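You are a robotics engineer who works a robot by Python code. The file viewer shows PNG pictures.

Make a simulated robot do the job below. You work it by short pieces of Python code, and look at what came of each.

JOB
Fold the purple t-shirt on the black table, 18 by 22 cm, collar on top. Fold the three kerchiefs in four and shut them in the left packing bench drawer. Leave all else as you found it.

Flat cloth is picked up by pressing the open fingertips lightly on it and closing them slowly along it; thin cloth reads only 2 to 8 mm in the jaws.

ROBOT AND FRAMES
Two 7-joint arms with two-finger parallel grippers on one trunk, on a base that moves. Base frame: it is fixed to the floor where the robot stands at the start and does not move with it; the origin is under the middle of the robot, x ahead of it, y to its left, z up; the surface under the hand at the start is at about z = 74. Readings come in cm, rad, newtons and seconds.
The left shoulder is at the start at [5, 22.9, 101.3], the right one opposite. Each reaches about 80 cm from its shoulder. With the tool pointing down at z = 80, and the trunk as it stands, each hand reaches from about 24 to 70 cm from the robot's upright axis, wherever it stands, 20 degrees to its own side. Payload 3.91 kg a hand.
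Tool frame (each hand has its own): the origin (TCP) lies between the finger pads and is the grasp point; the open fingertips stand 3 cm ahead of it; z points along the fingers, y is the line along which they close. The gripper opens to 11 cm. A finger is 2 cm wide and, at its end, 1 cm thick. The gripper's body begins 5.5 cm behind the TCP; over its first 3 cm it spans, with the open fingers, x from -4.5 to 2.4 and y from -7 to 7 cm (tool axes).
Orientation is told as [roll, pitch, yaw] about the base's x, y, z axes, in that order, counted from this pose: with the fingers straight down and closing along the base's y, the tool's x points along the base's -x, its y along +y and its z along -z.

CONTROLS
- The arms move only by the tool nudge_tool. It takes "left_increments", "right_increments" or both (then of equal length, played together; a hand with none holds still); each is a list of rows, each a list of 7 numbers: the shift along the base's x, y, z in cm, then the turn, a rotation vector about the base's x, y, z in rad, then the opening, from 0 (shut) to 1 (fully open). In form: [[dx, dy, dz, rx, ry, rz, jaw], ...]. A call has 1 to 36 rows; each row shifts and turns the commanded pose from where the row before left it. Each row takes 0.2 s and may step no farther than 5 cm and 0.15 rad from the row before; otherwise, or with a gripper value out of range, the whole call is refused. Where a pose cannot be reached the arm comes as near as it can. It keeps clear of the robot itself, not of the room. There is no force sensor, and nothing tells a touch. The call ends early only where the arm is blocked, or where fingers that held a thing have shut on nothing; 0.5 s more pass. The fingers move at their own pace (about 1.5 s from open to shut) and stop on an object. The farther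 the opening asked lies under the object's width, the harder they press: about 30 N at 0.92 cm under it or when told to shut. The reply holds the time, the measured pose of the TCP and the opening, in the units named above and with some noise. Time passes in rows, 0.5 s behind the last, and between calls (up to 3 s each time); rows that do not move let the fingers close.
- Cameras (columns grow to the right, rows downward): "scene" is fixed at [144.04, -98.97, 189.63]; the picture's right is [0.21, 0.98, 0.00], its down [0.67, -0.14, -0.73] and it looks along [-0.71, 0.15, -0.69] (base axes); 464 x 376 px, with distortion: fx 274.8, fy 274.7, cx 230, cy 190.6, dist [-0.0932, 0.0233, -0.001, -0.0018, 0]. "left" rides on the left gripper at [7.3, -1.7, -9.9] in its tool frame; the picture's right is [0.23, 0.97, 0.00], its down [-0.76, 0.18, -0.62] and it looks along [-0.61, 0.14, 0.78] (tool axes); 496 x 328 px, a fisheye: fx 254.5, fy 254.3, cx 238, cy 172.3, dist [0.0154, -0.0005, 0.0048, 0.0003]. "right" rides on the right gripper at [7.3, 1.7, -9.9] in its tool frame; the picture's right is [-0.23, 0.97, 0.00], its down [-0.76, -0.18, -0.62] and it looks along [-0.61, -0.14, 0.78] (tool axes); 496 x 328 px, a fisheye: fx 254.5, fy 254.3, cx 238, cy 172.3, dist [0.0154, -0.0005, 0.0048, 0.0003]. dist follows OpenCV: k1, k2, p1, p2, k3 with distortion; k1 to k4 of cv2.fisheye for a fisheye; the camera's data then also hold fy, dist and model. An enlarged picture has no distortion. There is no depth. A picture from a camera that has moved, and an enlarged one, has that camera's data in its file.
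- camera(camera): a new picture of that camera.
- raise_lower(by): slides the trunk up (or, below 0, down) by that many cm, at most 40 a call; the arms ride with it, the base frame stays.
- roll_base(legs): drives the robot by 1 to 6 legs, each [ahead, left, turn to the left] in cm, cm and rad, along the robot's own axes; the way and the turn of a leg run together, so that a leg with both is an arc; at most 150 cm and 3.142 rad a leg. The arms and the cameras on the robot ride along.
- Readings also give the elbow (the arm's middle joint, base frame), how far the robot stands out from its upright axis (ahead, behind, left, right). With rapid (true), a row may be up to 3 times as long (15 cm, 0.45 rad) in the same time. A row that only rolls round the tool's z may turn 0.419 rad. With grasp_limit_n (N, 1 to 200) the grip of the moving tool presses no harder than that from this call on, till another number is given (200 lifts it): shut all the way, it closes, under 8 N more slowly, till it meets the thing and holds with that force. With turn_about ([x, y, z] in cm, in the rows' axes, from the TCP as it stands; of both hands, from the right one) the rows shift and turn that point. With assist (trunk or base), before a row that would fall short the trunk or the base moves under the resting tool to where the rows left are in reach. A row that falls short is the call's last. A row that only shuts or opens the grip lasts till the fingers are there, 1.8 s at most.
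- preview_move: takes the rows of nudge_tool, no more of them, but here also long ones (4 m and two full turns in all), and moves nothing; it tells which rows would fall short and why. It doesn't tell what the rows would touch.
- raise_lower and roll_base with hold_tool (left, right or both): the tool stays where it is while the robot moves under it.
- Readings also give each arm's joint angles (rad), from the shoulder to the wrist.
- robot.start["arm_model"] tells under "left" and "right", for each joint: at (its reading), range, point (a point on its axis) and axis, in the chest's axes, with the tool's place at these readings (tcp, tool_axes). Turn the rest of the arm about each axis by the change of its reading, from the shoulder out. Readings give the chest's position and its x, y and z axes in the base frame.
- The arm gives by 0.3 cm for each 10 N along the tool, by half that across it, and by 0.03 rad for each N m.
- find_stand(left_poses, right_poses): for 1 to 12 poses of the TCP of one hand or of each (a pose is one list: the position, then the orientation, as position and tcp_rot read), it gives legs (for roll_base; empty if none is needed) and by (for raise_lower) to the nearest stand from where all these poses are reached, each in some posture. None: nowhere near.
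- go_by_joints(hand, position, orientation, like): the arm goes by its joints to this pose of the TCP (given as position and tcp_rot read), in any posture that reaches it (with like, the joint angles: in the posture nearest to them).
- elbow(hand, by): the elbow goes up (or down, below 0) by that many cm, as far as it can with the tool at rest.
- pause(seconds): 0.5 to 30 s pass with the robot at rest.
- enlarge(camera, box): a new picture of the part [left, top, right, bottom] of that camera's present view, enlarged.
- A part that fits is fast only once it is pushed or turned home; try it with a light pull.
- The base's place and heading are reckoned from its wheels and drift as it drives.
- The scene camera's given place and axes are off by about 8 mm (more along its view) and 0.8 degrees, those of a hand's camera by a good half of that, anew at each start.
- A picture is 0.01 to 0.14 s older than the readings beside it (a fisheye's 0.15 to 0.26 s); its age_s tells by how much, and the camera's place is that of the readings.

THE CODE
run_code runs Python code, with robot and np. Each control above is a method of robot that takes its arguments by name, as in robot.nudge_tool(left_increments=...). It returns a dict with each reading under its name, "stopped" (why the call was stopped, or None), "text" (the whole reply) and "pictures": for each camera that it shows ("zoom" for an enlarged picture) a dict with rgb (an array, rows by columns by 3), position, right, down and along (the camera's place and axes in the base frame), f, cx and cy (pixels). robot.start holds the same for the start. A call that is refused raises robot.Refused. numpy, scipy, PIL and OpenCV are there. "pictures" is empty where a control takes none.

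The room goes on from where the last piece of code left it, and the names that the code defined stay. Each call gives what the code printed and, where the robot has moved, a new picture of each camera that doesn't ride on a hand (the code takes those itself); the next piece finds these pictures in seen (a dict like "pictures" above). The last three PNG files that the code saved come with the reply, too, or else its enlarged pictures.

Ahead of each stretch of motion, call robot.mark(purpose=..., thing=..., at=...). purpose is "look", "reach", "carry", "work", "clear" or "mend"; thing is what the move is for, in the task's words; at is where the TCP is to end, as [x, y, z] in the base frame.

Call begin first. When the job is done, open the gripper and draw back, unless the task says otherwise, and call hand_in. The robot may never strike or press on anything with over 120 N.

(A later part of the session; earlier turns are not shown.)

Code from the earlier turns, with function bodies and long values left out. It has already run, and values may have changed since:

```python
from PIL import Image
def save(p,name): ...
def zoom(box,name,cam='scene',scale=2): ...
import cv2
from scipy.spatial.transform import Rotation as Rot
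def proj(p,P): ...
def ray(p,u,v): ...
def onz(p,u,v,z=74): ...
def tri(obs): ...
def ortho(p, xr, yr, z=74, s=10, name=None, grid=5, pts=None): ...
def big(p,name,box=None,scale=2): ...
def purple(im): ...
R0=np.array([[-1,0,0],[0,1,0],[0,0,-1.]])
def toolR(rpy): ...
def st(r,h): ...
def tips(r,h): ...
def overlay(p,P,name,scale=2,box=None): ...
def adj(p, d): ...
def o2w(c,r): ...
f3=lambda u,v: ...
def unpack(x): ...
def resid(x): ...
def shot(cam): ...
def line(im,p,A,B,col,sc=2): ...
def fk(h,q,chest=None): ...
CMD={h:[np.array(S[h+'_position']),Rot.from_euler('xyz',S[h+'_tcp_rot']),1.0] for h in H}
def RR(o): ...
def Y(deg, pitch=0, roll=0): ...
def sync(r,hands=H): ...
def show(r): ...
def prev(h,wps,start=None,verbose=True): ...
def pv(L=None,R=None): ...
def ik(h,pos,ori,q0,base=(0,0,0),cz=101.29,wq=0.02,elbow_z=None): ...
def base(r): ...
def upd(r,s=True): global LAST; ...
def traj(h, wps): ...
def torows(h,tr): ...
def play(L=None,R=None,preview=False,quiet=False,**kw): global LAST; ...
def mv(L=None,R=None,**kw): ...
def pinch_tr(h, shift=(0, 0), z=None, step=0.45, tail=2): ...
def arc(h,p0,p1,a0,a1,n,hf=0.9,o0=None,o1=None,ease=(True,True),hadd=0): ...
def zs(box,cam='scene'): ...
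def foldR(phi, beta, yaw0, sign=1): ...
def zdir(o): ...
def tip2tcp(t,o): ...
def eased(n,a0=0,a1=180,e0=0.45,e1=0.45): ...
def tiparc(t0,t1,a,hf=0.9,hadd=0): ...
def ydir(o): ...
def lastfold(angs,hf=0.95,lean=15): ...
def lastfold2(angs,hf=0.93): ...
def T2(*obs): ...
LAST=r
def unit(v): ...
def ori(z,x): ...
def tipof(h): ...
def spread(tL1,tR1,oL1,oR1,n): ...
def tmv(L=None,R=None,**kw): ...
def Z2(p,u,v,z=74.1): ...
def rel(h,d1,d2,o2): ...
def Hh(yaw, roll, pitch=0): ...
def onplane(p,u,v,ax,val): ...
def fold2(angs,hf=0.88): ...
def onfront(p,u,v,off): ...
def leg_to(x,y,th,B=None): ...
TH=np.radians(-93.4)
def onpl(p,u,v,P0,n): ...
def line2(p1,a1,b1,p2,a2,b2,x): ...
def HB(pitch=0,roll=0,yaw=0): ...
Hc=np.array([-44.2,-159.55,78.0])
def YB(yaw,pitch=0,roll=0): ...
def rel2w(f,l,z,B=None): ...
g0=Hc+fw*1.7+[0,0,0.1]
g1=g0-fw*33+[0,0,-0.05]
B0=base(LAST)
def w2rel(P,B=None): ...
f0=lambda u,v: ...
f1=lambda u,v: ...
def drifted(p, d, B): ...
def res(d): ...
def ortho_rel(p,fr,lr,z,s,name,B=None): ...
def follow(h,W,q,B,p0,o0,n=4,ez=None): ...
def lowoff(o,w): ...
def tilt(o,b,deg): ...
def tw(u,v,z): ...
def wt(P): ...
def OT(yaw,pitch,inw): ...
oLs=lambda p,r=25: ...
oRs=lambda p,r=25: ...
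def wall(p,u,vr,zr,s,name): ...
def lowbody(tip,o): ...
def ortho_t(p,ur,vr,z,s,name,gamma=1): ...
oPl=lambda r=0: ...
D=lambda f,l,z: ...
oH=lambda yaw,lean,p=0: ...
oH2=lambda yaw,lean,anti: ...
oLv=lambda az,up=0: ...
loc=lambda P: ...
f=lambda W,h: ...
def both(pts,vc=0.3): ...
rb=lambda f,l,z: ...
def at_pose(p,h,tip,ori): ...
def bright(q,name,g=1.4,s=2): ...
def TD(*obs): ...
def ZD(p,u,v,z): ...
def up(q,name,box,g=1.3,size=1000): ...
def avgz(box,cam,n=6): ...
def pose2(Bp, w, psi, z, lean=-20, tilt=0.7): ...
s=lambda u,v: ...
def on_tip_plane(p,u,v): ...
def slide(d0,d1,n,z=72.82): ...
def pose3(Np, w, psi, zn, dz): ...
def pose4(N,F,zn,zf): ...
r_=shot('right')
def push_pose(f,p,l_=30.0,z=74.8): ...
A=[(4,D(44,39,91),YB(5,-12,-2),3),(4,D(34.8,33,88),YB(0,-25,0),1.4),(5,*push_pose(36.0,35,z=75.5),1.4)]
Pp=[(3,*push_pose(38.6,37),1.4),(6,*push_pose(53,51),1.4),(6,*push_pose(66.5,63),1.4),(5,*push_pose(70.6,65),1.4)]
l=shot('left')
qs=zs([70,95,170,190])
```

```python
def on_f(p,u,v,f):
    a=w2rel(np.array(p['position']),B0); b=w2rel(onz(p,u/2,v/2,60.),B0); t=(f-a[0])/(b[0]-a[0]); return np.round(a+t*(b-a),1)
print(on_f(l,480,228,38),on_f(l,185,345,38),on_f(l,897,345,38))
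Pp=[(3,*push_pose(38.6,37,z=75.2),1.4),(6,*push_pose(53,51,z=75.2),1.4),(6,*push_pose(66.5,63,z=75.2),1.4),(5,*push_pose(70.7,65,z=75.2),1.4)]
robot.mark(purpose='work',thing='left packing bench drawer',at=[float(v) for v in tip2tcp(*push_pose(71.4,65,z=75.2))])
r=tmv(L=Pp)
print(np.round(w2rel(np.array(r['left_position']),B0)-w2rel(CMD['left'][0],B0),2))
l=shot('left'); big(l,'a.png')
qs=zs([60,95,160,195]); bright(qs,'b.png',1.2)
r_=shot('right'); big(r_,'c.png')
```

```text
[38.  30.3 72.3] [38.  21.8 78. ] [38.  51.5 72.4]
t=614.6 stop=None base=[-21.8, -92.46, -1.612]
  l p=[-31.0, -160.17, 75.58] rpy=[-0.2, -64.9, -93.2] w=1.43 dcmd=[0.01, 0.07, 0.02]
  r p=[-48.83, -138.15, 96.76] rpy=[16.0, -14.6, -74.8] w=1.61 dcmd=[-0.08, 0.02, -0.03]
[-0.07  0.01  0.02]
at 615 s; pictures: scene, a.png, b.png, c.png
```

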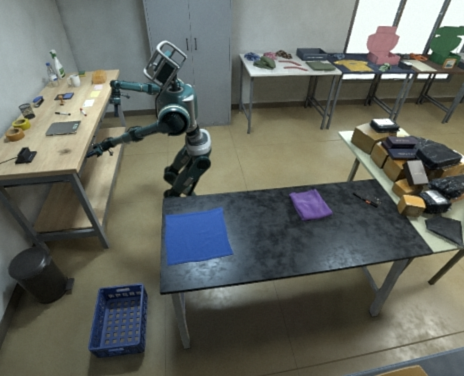

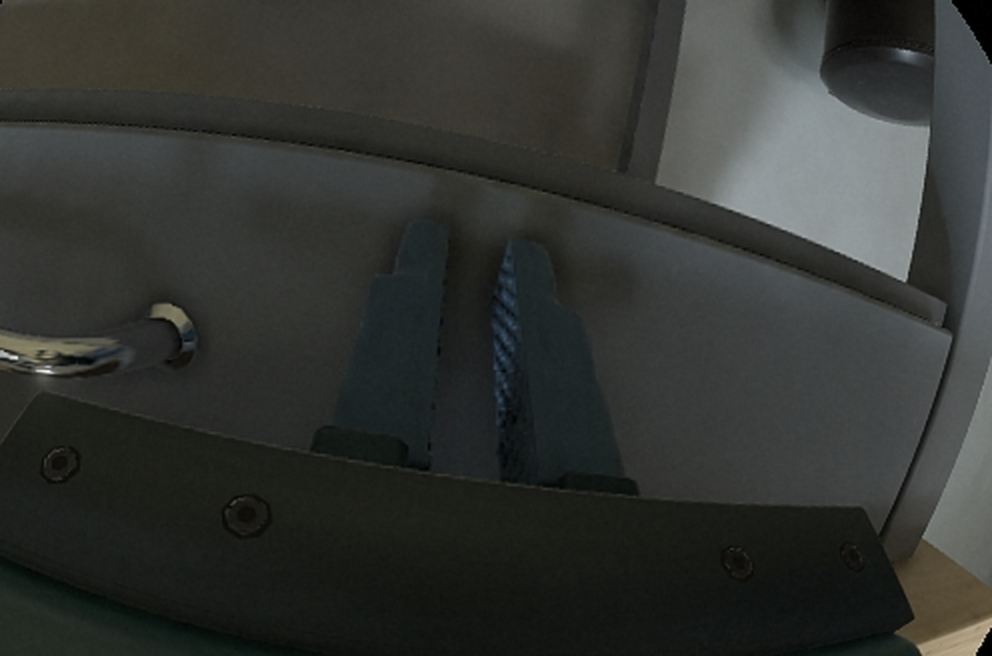

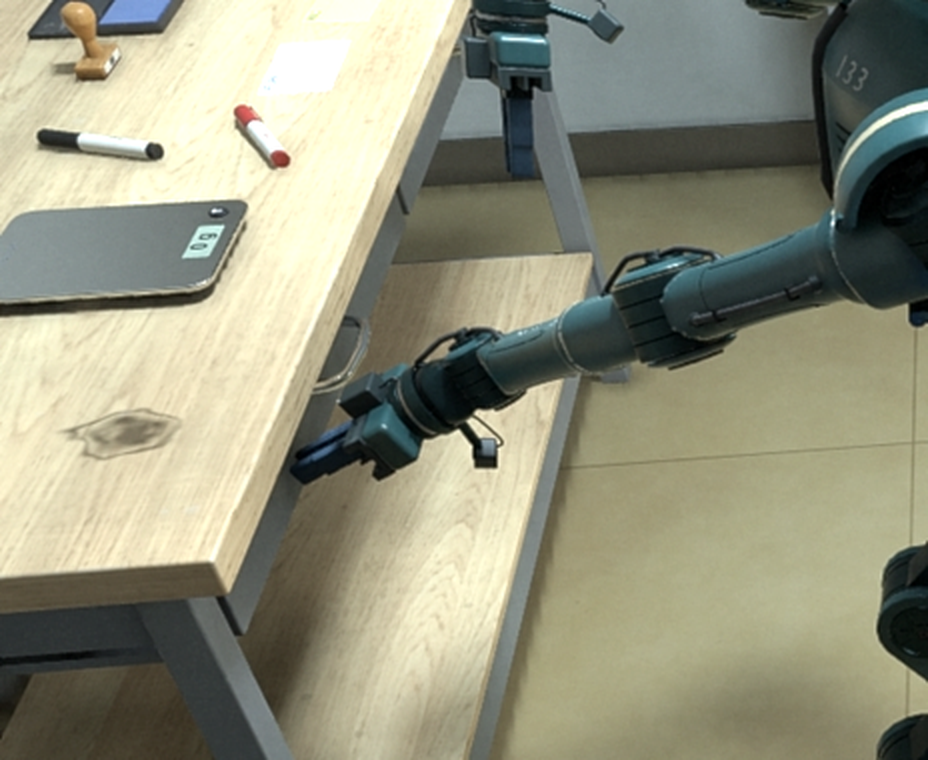

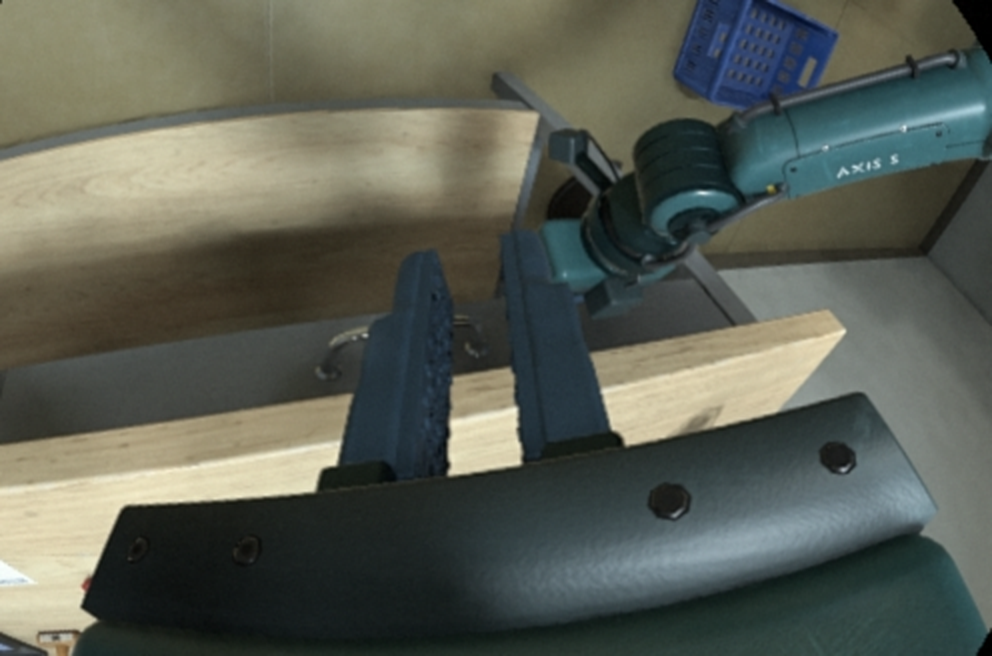

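```python
r=tmv(L=[(3,*push_pose(71.7,65,z=75.2),1.4)])
print(np.round(w2rel(np.array(r['left_position']),B0)-w2rel(CMD['left'][0],B0),2))
l=shot('left'); big(l,'a.png')
```

```text
STOP time: 615.3
left_position: [-31.03, -160.21, 75.58]
left_tcp_rot: [-0.004, -1.133, -1.627]
left_grip_width: 1.4
left_joint angles: [1.098, -0.386, -2.068, 0.244, 0.255, -0.606, 1.82]
left_elbow: [-13.59, -122.1, 97.61]
left hand out of reach, approached as far as the arm can: row 2 (row 2: joint 2 at its end (1 is at the shoulder); short by 0.4 cm and 0.0 rad)
right_position: [-48.83, -138.12, 96.77]
right_tcp_rot: [0.279, -0.257, -1.306]
right_grip_width: 1.61
right_joint angles: [1.026, 0.958, -0.747, 1.829, 1.515, -1.646, 0.391]
right_elbow: [-70.29, -111.88, 102.71]
left joints allow a turn about the tool's z of: [2.094, 0.0]
trunk travel left (down, up): [-33.3, 17.0]
robot x, y, heading: [-21.8, -92.45, -1.612]
stands out: [71.0, 30.0, 30.0, 55.0]
chest position: [-21.89, -92.12, 111.21]
chest axes: [[-0.0448, -0.999, 0.0006], [0.999, -0.0448, -0.0002], [0.0002, 0.0006, 1.0]]
t=615.3 stop=None base=[-21.8, -92.45, -1.612]
  l p=[-31.03, -160.21, 75.58] rpy=[-0.2, -64.9, -93.2] w=1.40 dcmd=[0.04, 1.03, 0.02]
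  r p=[-48.83, -138.12, 96.77] rpy=[16.0, -14.7, -74.8] w=1.61 dcmd=[-0.08, 0.05, -0.02]
Traceback (most recent call last):
  File "code261", line 1, in <module>
    r=tmv(L=[(3,*push_pose(71.7,65,z=75.2),1.4)])
  File "code73", line 6, in tmv
    return mv(f(L,'left'),f(R,'right'),**kw)
  File "code15", line 41, in mv
    return play(traj('left',L) if L else None,traj('right',R) if R else None,**kw)
  File "code15", line 37, in play
    print('STOP',r['text']); show(r); sync(r,list(part)); raise RuntimeError('stopped')
                                                          ^^^^^^^^^^^^^^^^^^^^^^^^^^^^^
RuntimeError: stopped
at 615 s; pictures: scene
```

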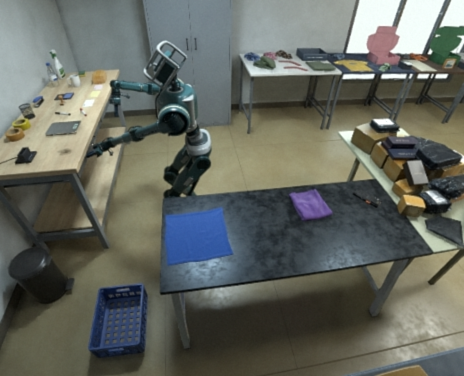

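```python
def push2(f,yaw,p=65,l_=30.0,z=75.2):
    o=Rot.from_euler('z',TH+np.radians(yaw))*Rot.from_euler('y',-p,degrees=True); Rm=o.as_matrix()@R0
    # contact: upper edge of the left finger
    return D(f,l_+1.2,z)+Rm[:,0]*1.0-Rm[:,1]*1.2,o
for yaw in (-6,-10,-14):
    tmv(L=[(3,*push2(71.0,yaw),1.4),(3,*push2(72.2,yaw),1.4)],preview=True)
```

```text
preview: every row is in reach
left 6 rows; max step 0.51 cm 0.035 rad
preview: every row is in reach
left 6 rows; max step 0.51 cm 0.058 rad
preview: every row is in reach
left 6 rows; max step 0.52 cm 0.081 rad
at 615 s; pictures: scene
```

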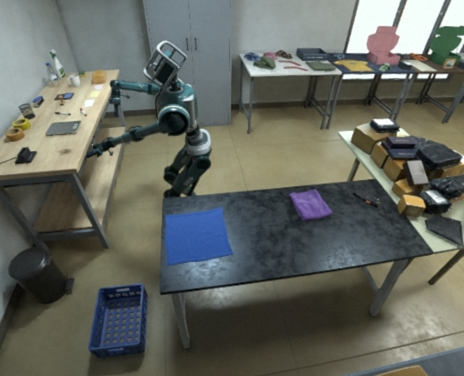

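```python
r=tmv(L=[(3,*push2(70.9,-10),1.4),(3,*push2(71.7,-10),1.4)])
print(np.round(w2rel(np.array(r['left_position']),B0)-w2rel(CMD['left'][0],B0),2))
l=shot('left'); bright(l,'a.png',1.6)
qs=zs([60,95,160,195]); bright(qs,'b.png',1.2)
```

```text
t=616.7 stop=None base=[-21.79, -92.42, -1.612]
  l p=[-30.69, -160.08, 75.61] rpy=[-0.5, -64.8, -102.3] w=1.45 dcmd=[-0.19, 1.03, 0.05]
  r p=[-48.8, -137.91, 96.92] rpy=[15.9, -14.8, -74.8] w=1.61 dcmd=[-0.05, 0.26, 0.13]
[-1.02 -0.25  0.05]
at 617 s; pictures: scene, a.png, b.png
```

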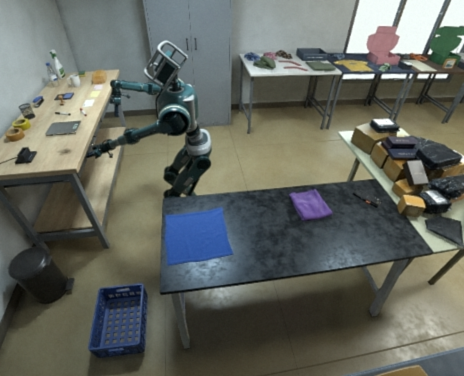

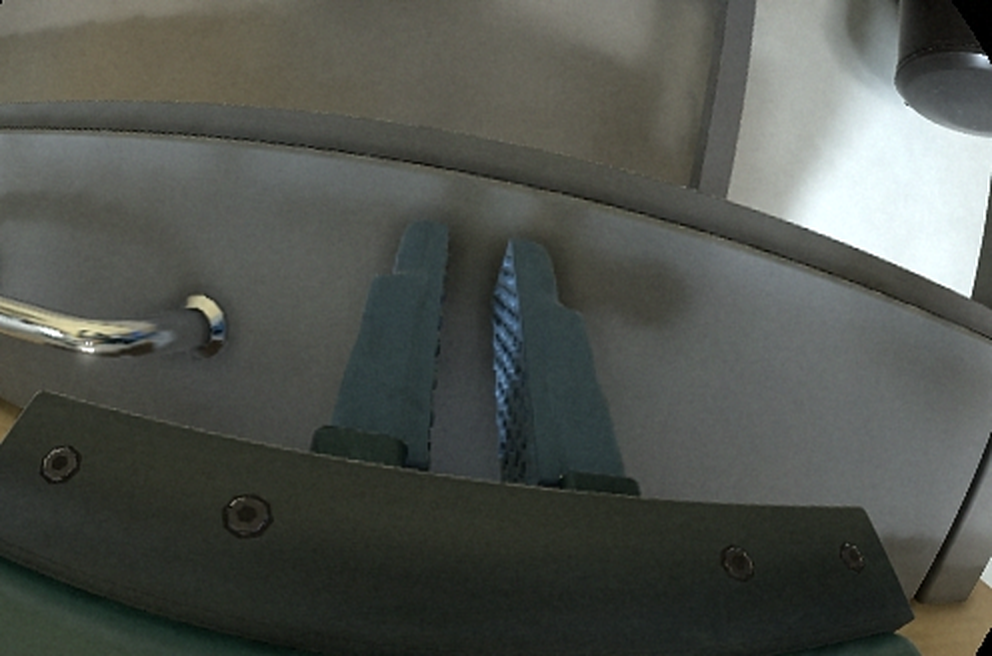

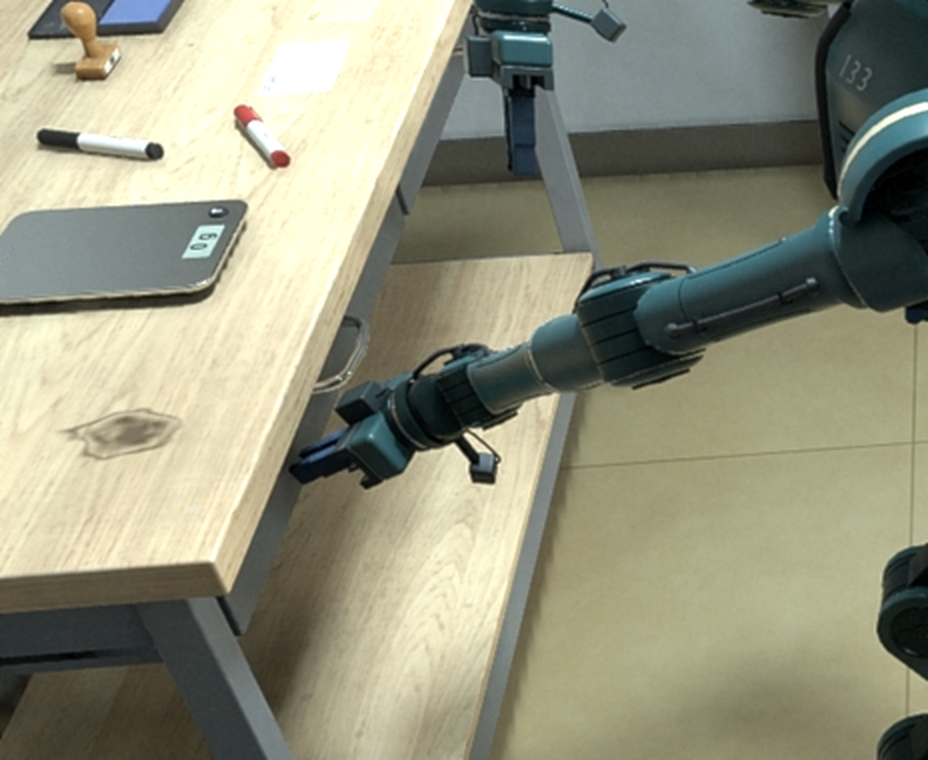

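```python
LW=[(3,*push2(67.5,-10),2.5),(5,D(53,35,78),YB(-10,-52,0),6),(6,D(40,44,88),YB(-10,-28,-5),11)]
RW=[(3,tipof('right'),CMD['right'][1],2.5),(11,D(39,12,95),YB(12,-15,10),11)]
rr=tmv(L=LW,R=RW,preview=True)
if 'short' not in rr['text']:
    robot.mark(purpose='clear',thing='left packing bench drawer',at=[float(v) for v in tip2tcp(D(40,44,88),YB(-10,-28,-5))])
    r=tmv(L=LW,R=RW)
    p=shot('scene'); a0=np.asarray(robot.start['pictures']['scene']['rgb']).astype(np.uint8); a1=np.asarray(p['rgb']).astype(np.uint8)
    Image.fromarray(np.vstack([cv2.resize(a0,None,fx=2,fy=2,interpolation=cv2.INTER_CUBIC),cv2.resize(a1,None,fx=2,fy=2,interpolation=cv2.INTER_CUBIC)])).save('a.png')
    d=np.abs(cv2.GaussianBlur(a0,(3,3),0).astype(float)-cv2.GaussianBlur(a1,(3,3),0).astype(float)).max(2)
    Image.fromarray(np.clip(d*4,0,255).astype(np.uint8)).resize((928,752),Image.LANCZOS).save('b.png')
    l=shot('left'); r_=shot('right'); Image.fromarray(np.vstack([cv2.resize(np.asarray(x['rgb']).astype(np.uint8),None,fx=2,fy=2,interpolation=cv2.INTER_CUBIC) for x in (l,r_)])).save('c.png')
```

```text
preview: every row is in reach
left 14 rows; max step 3.80 cm 0.071 rad
right 14 rows; max step 1.06 cm 0.023 rad
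t=620.0 stop=None base=[-21.8, -92.46, -1.612]
  l p=[-15.21, -132.24, 90.68] rpy=[-0.2, -28.3, -102.2] w=10.99 dcmd=[-0.12, -0.07, 0.04]
  r p=[-47.86, -129.88, 97.77] rpy=[6.8, -16.7, -83.6] w=10.97 dcmd=[-0.12, -0.02, -0.08]
at 620 s; pictures: scene, a.png, b.png, c.png
```

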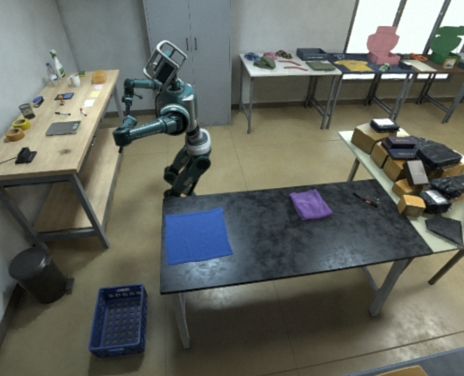

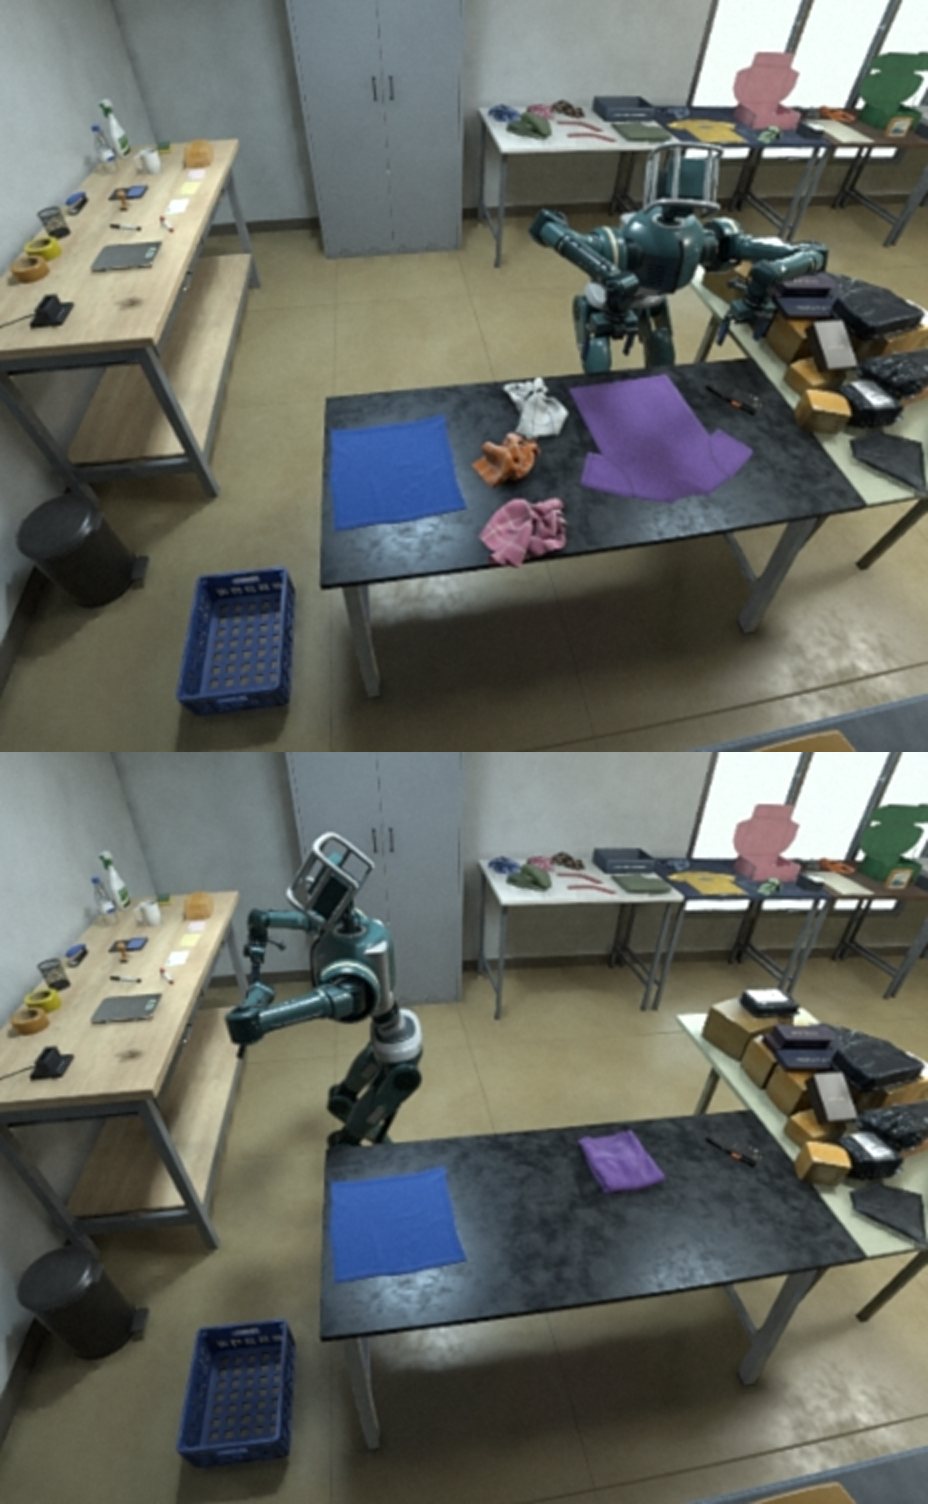

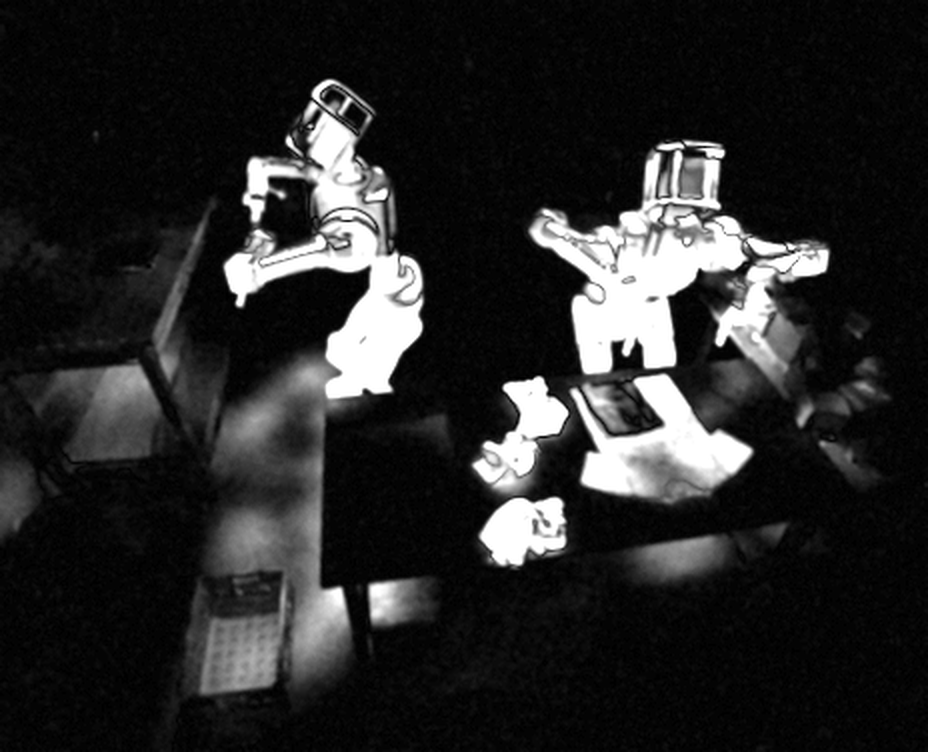

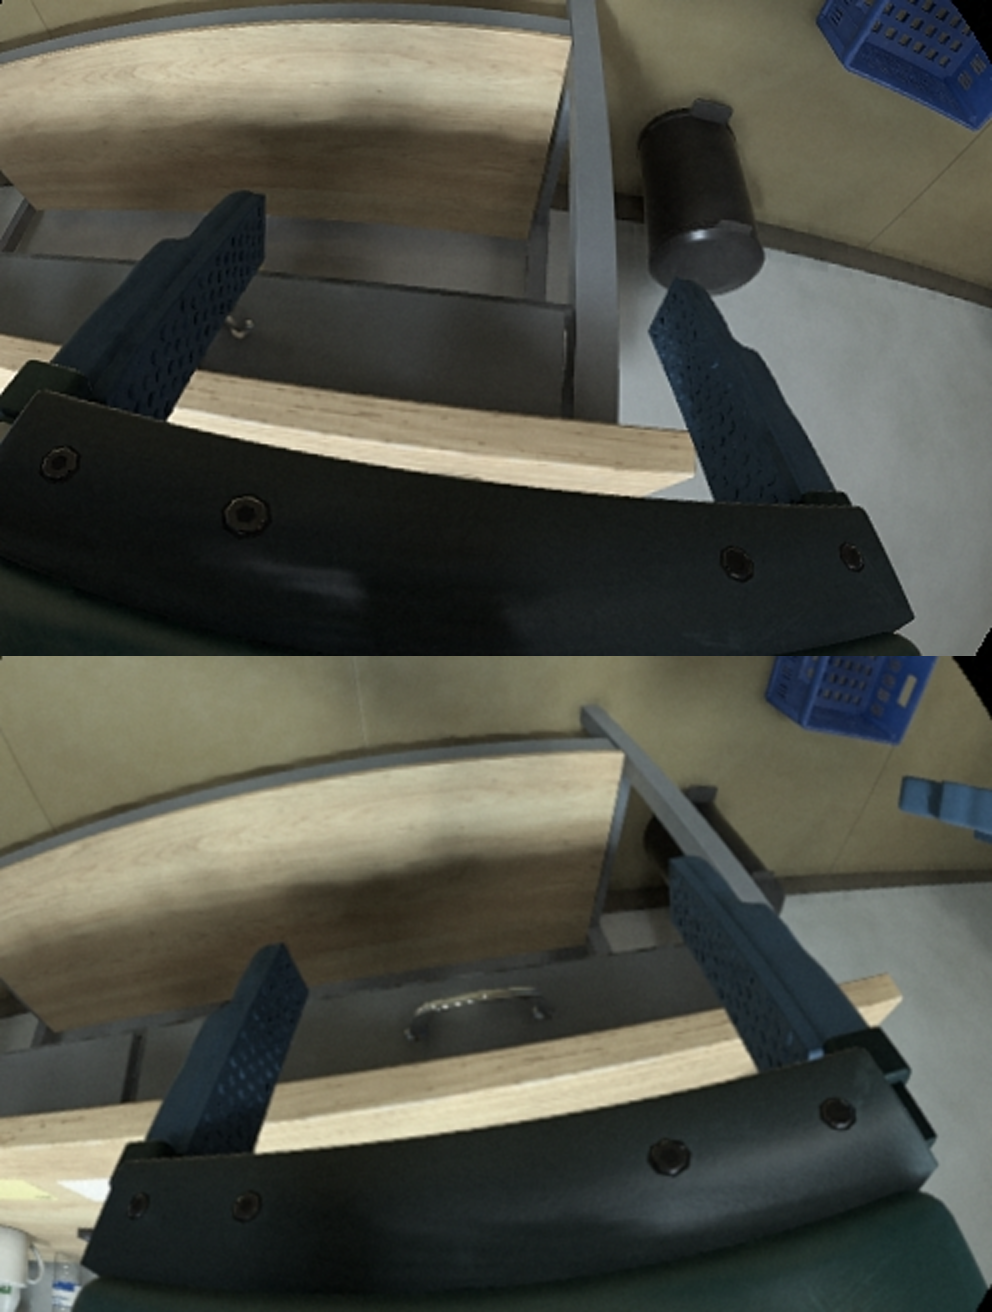

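```python
q=zs([280,175,345,235]); bright(q,'a.png',1.2)
q2=zs([60,80,140,190]); bright(q2,'b.png',1.1)
q3=zs([0,140,140,240],'right'); bright(q3,'c.png',1.6)
```

```text
at 620 s; pictures: a.png, b.png, c.png
```

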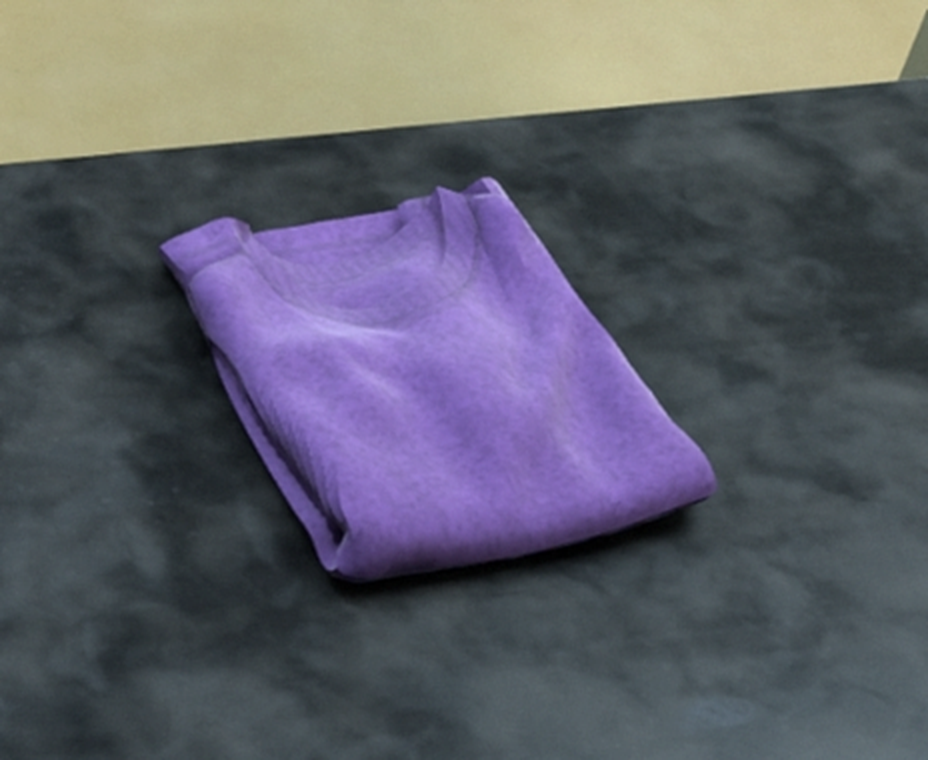

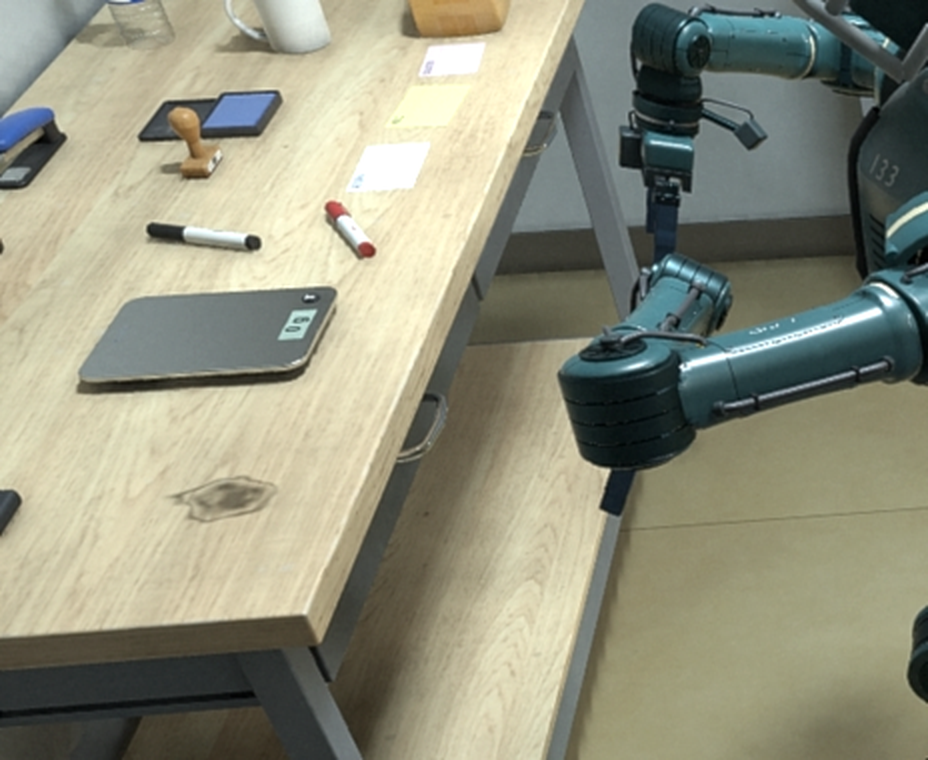

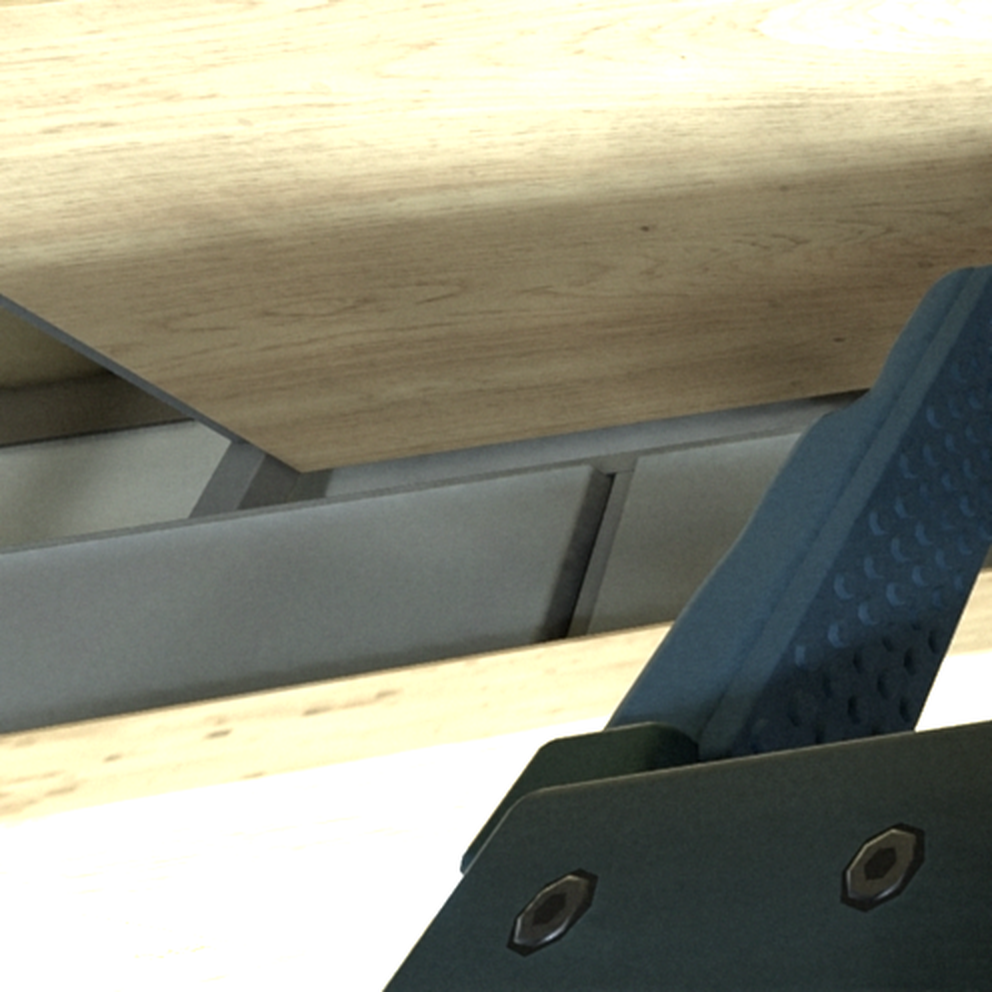

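Request:
hand_in()

```text
Handed in.
```

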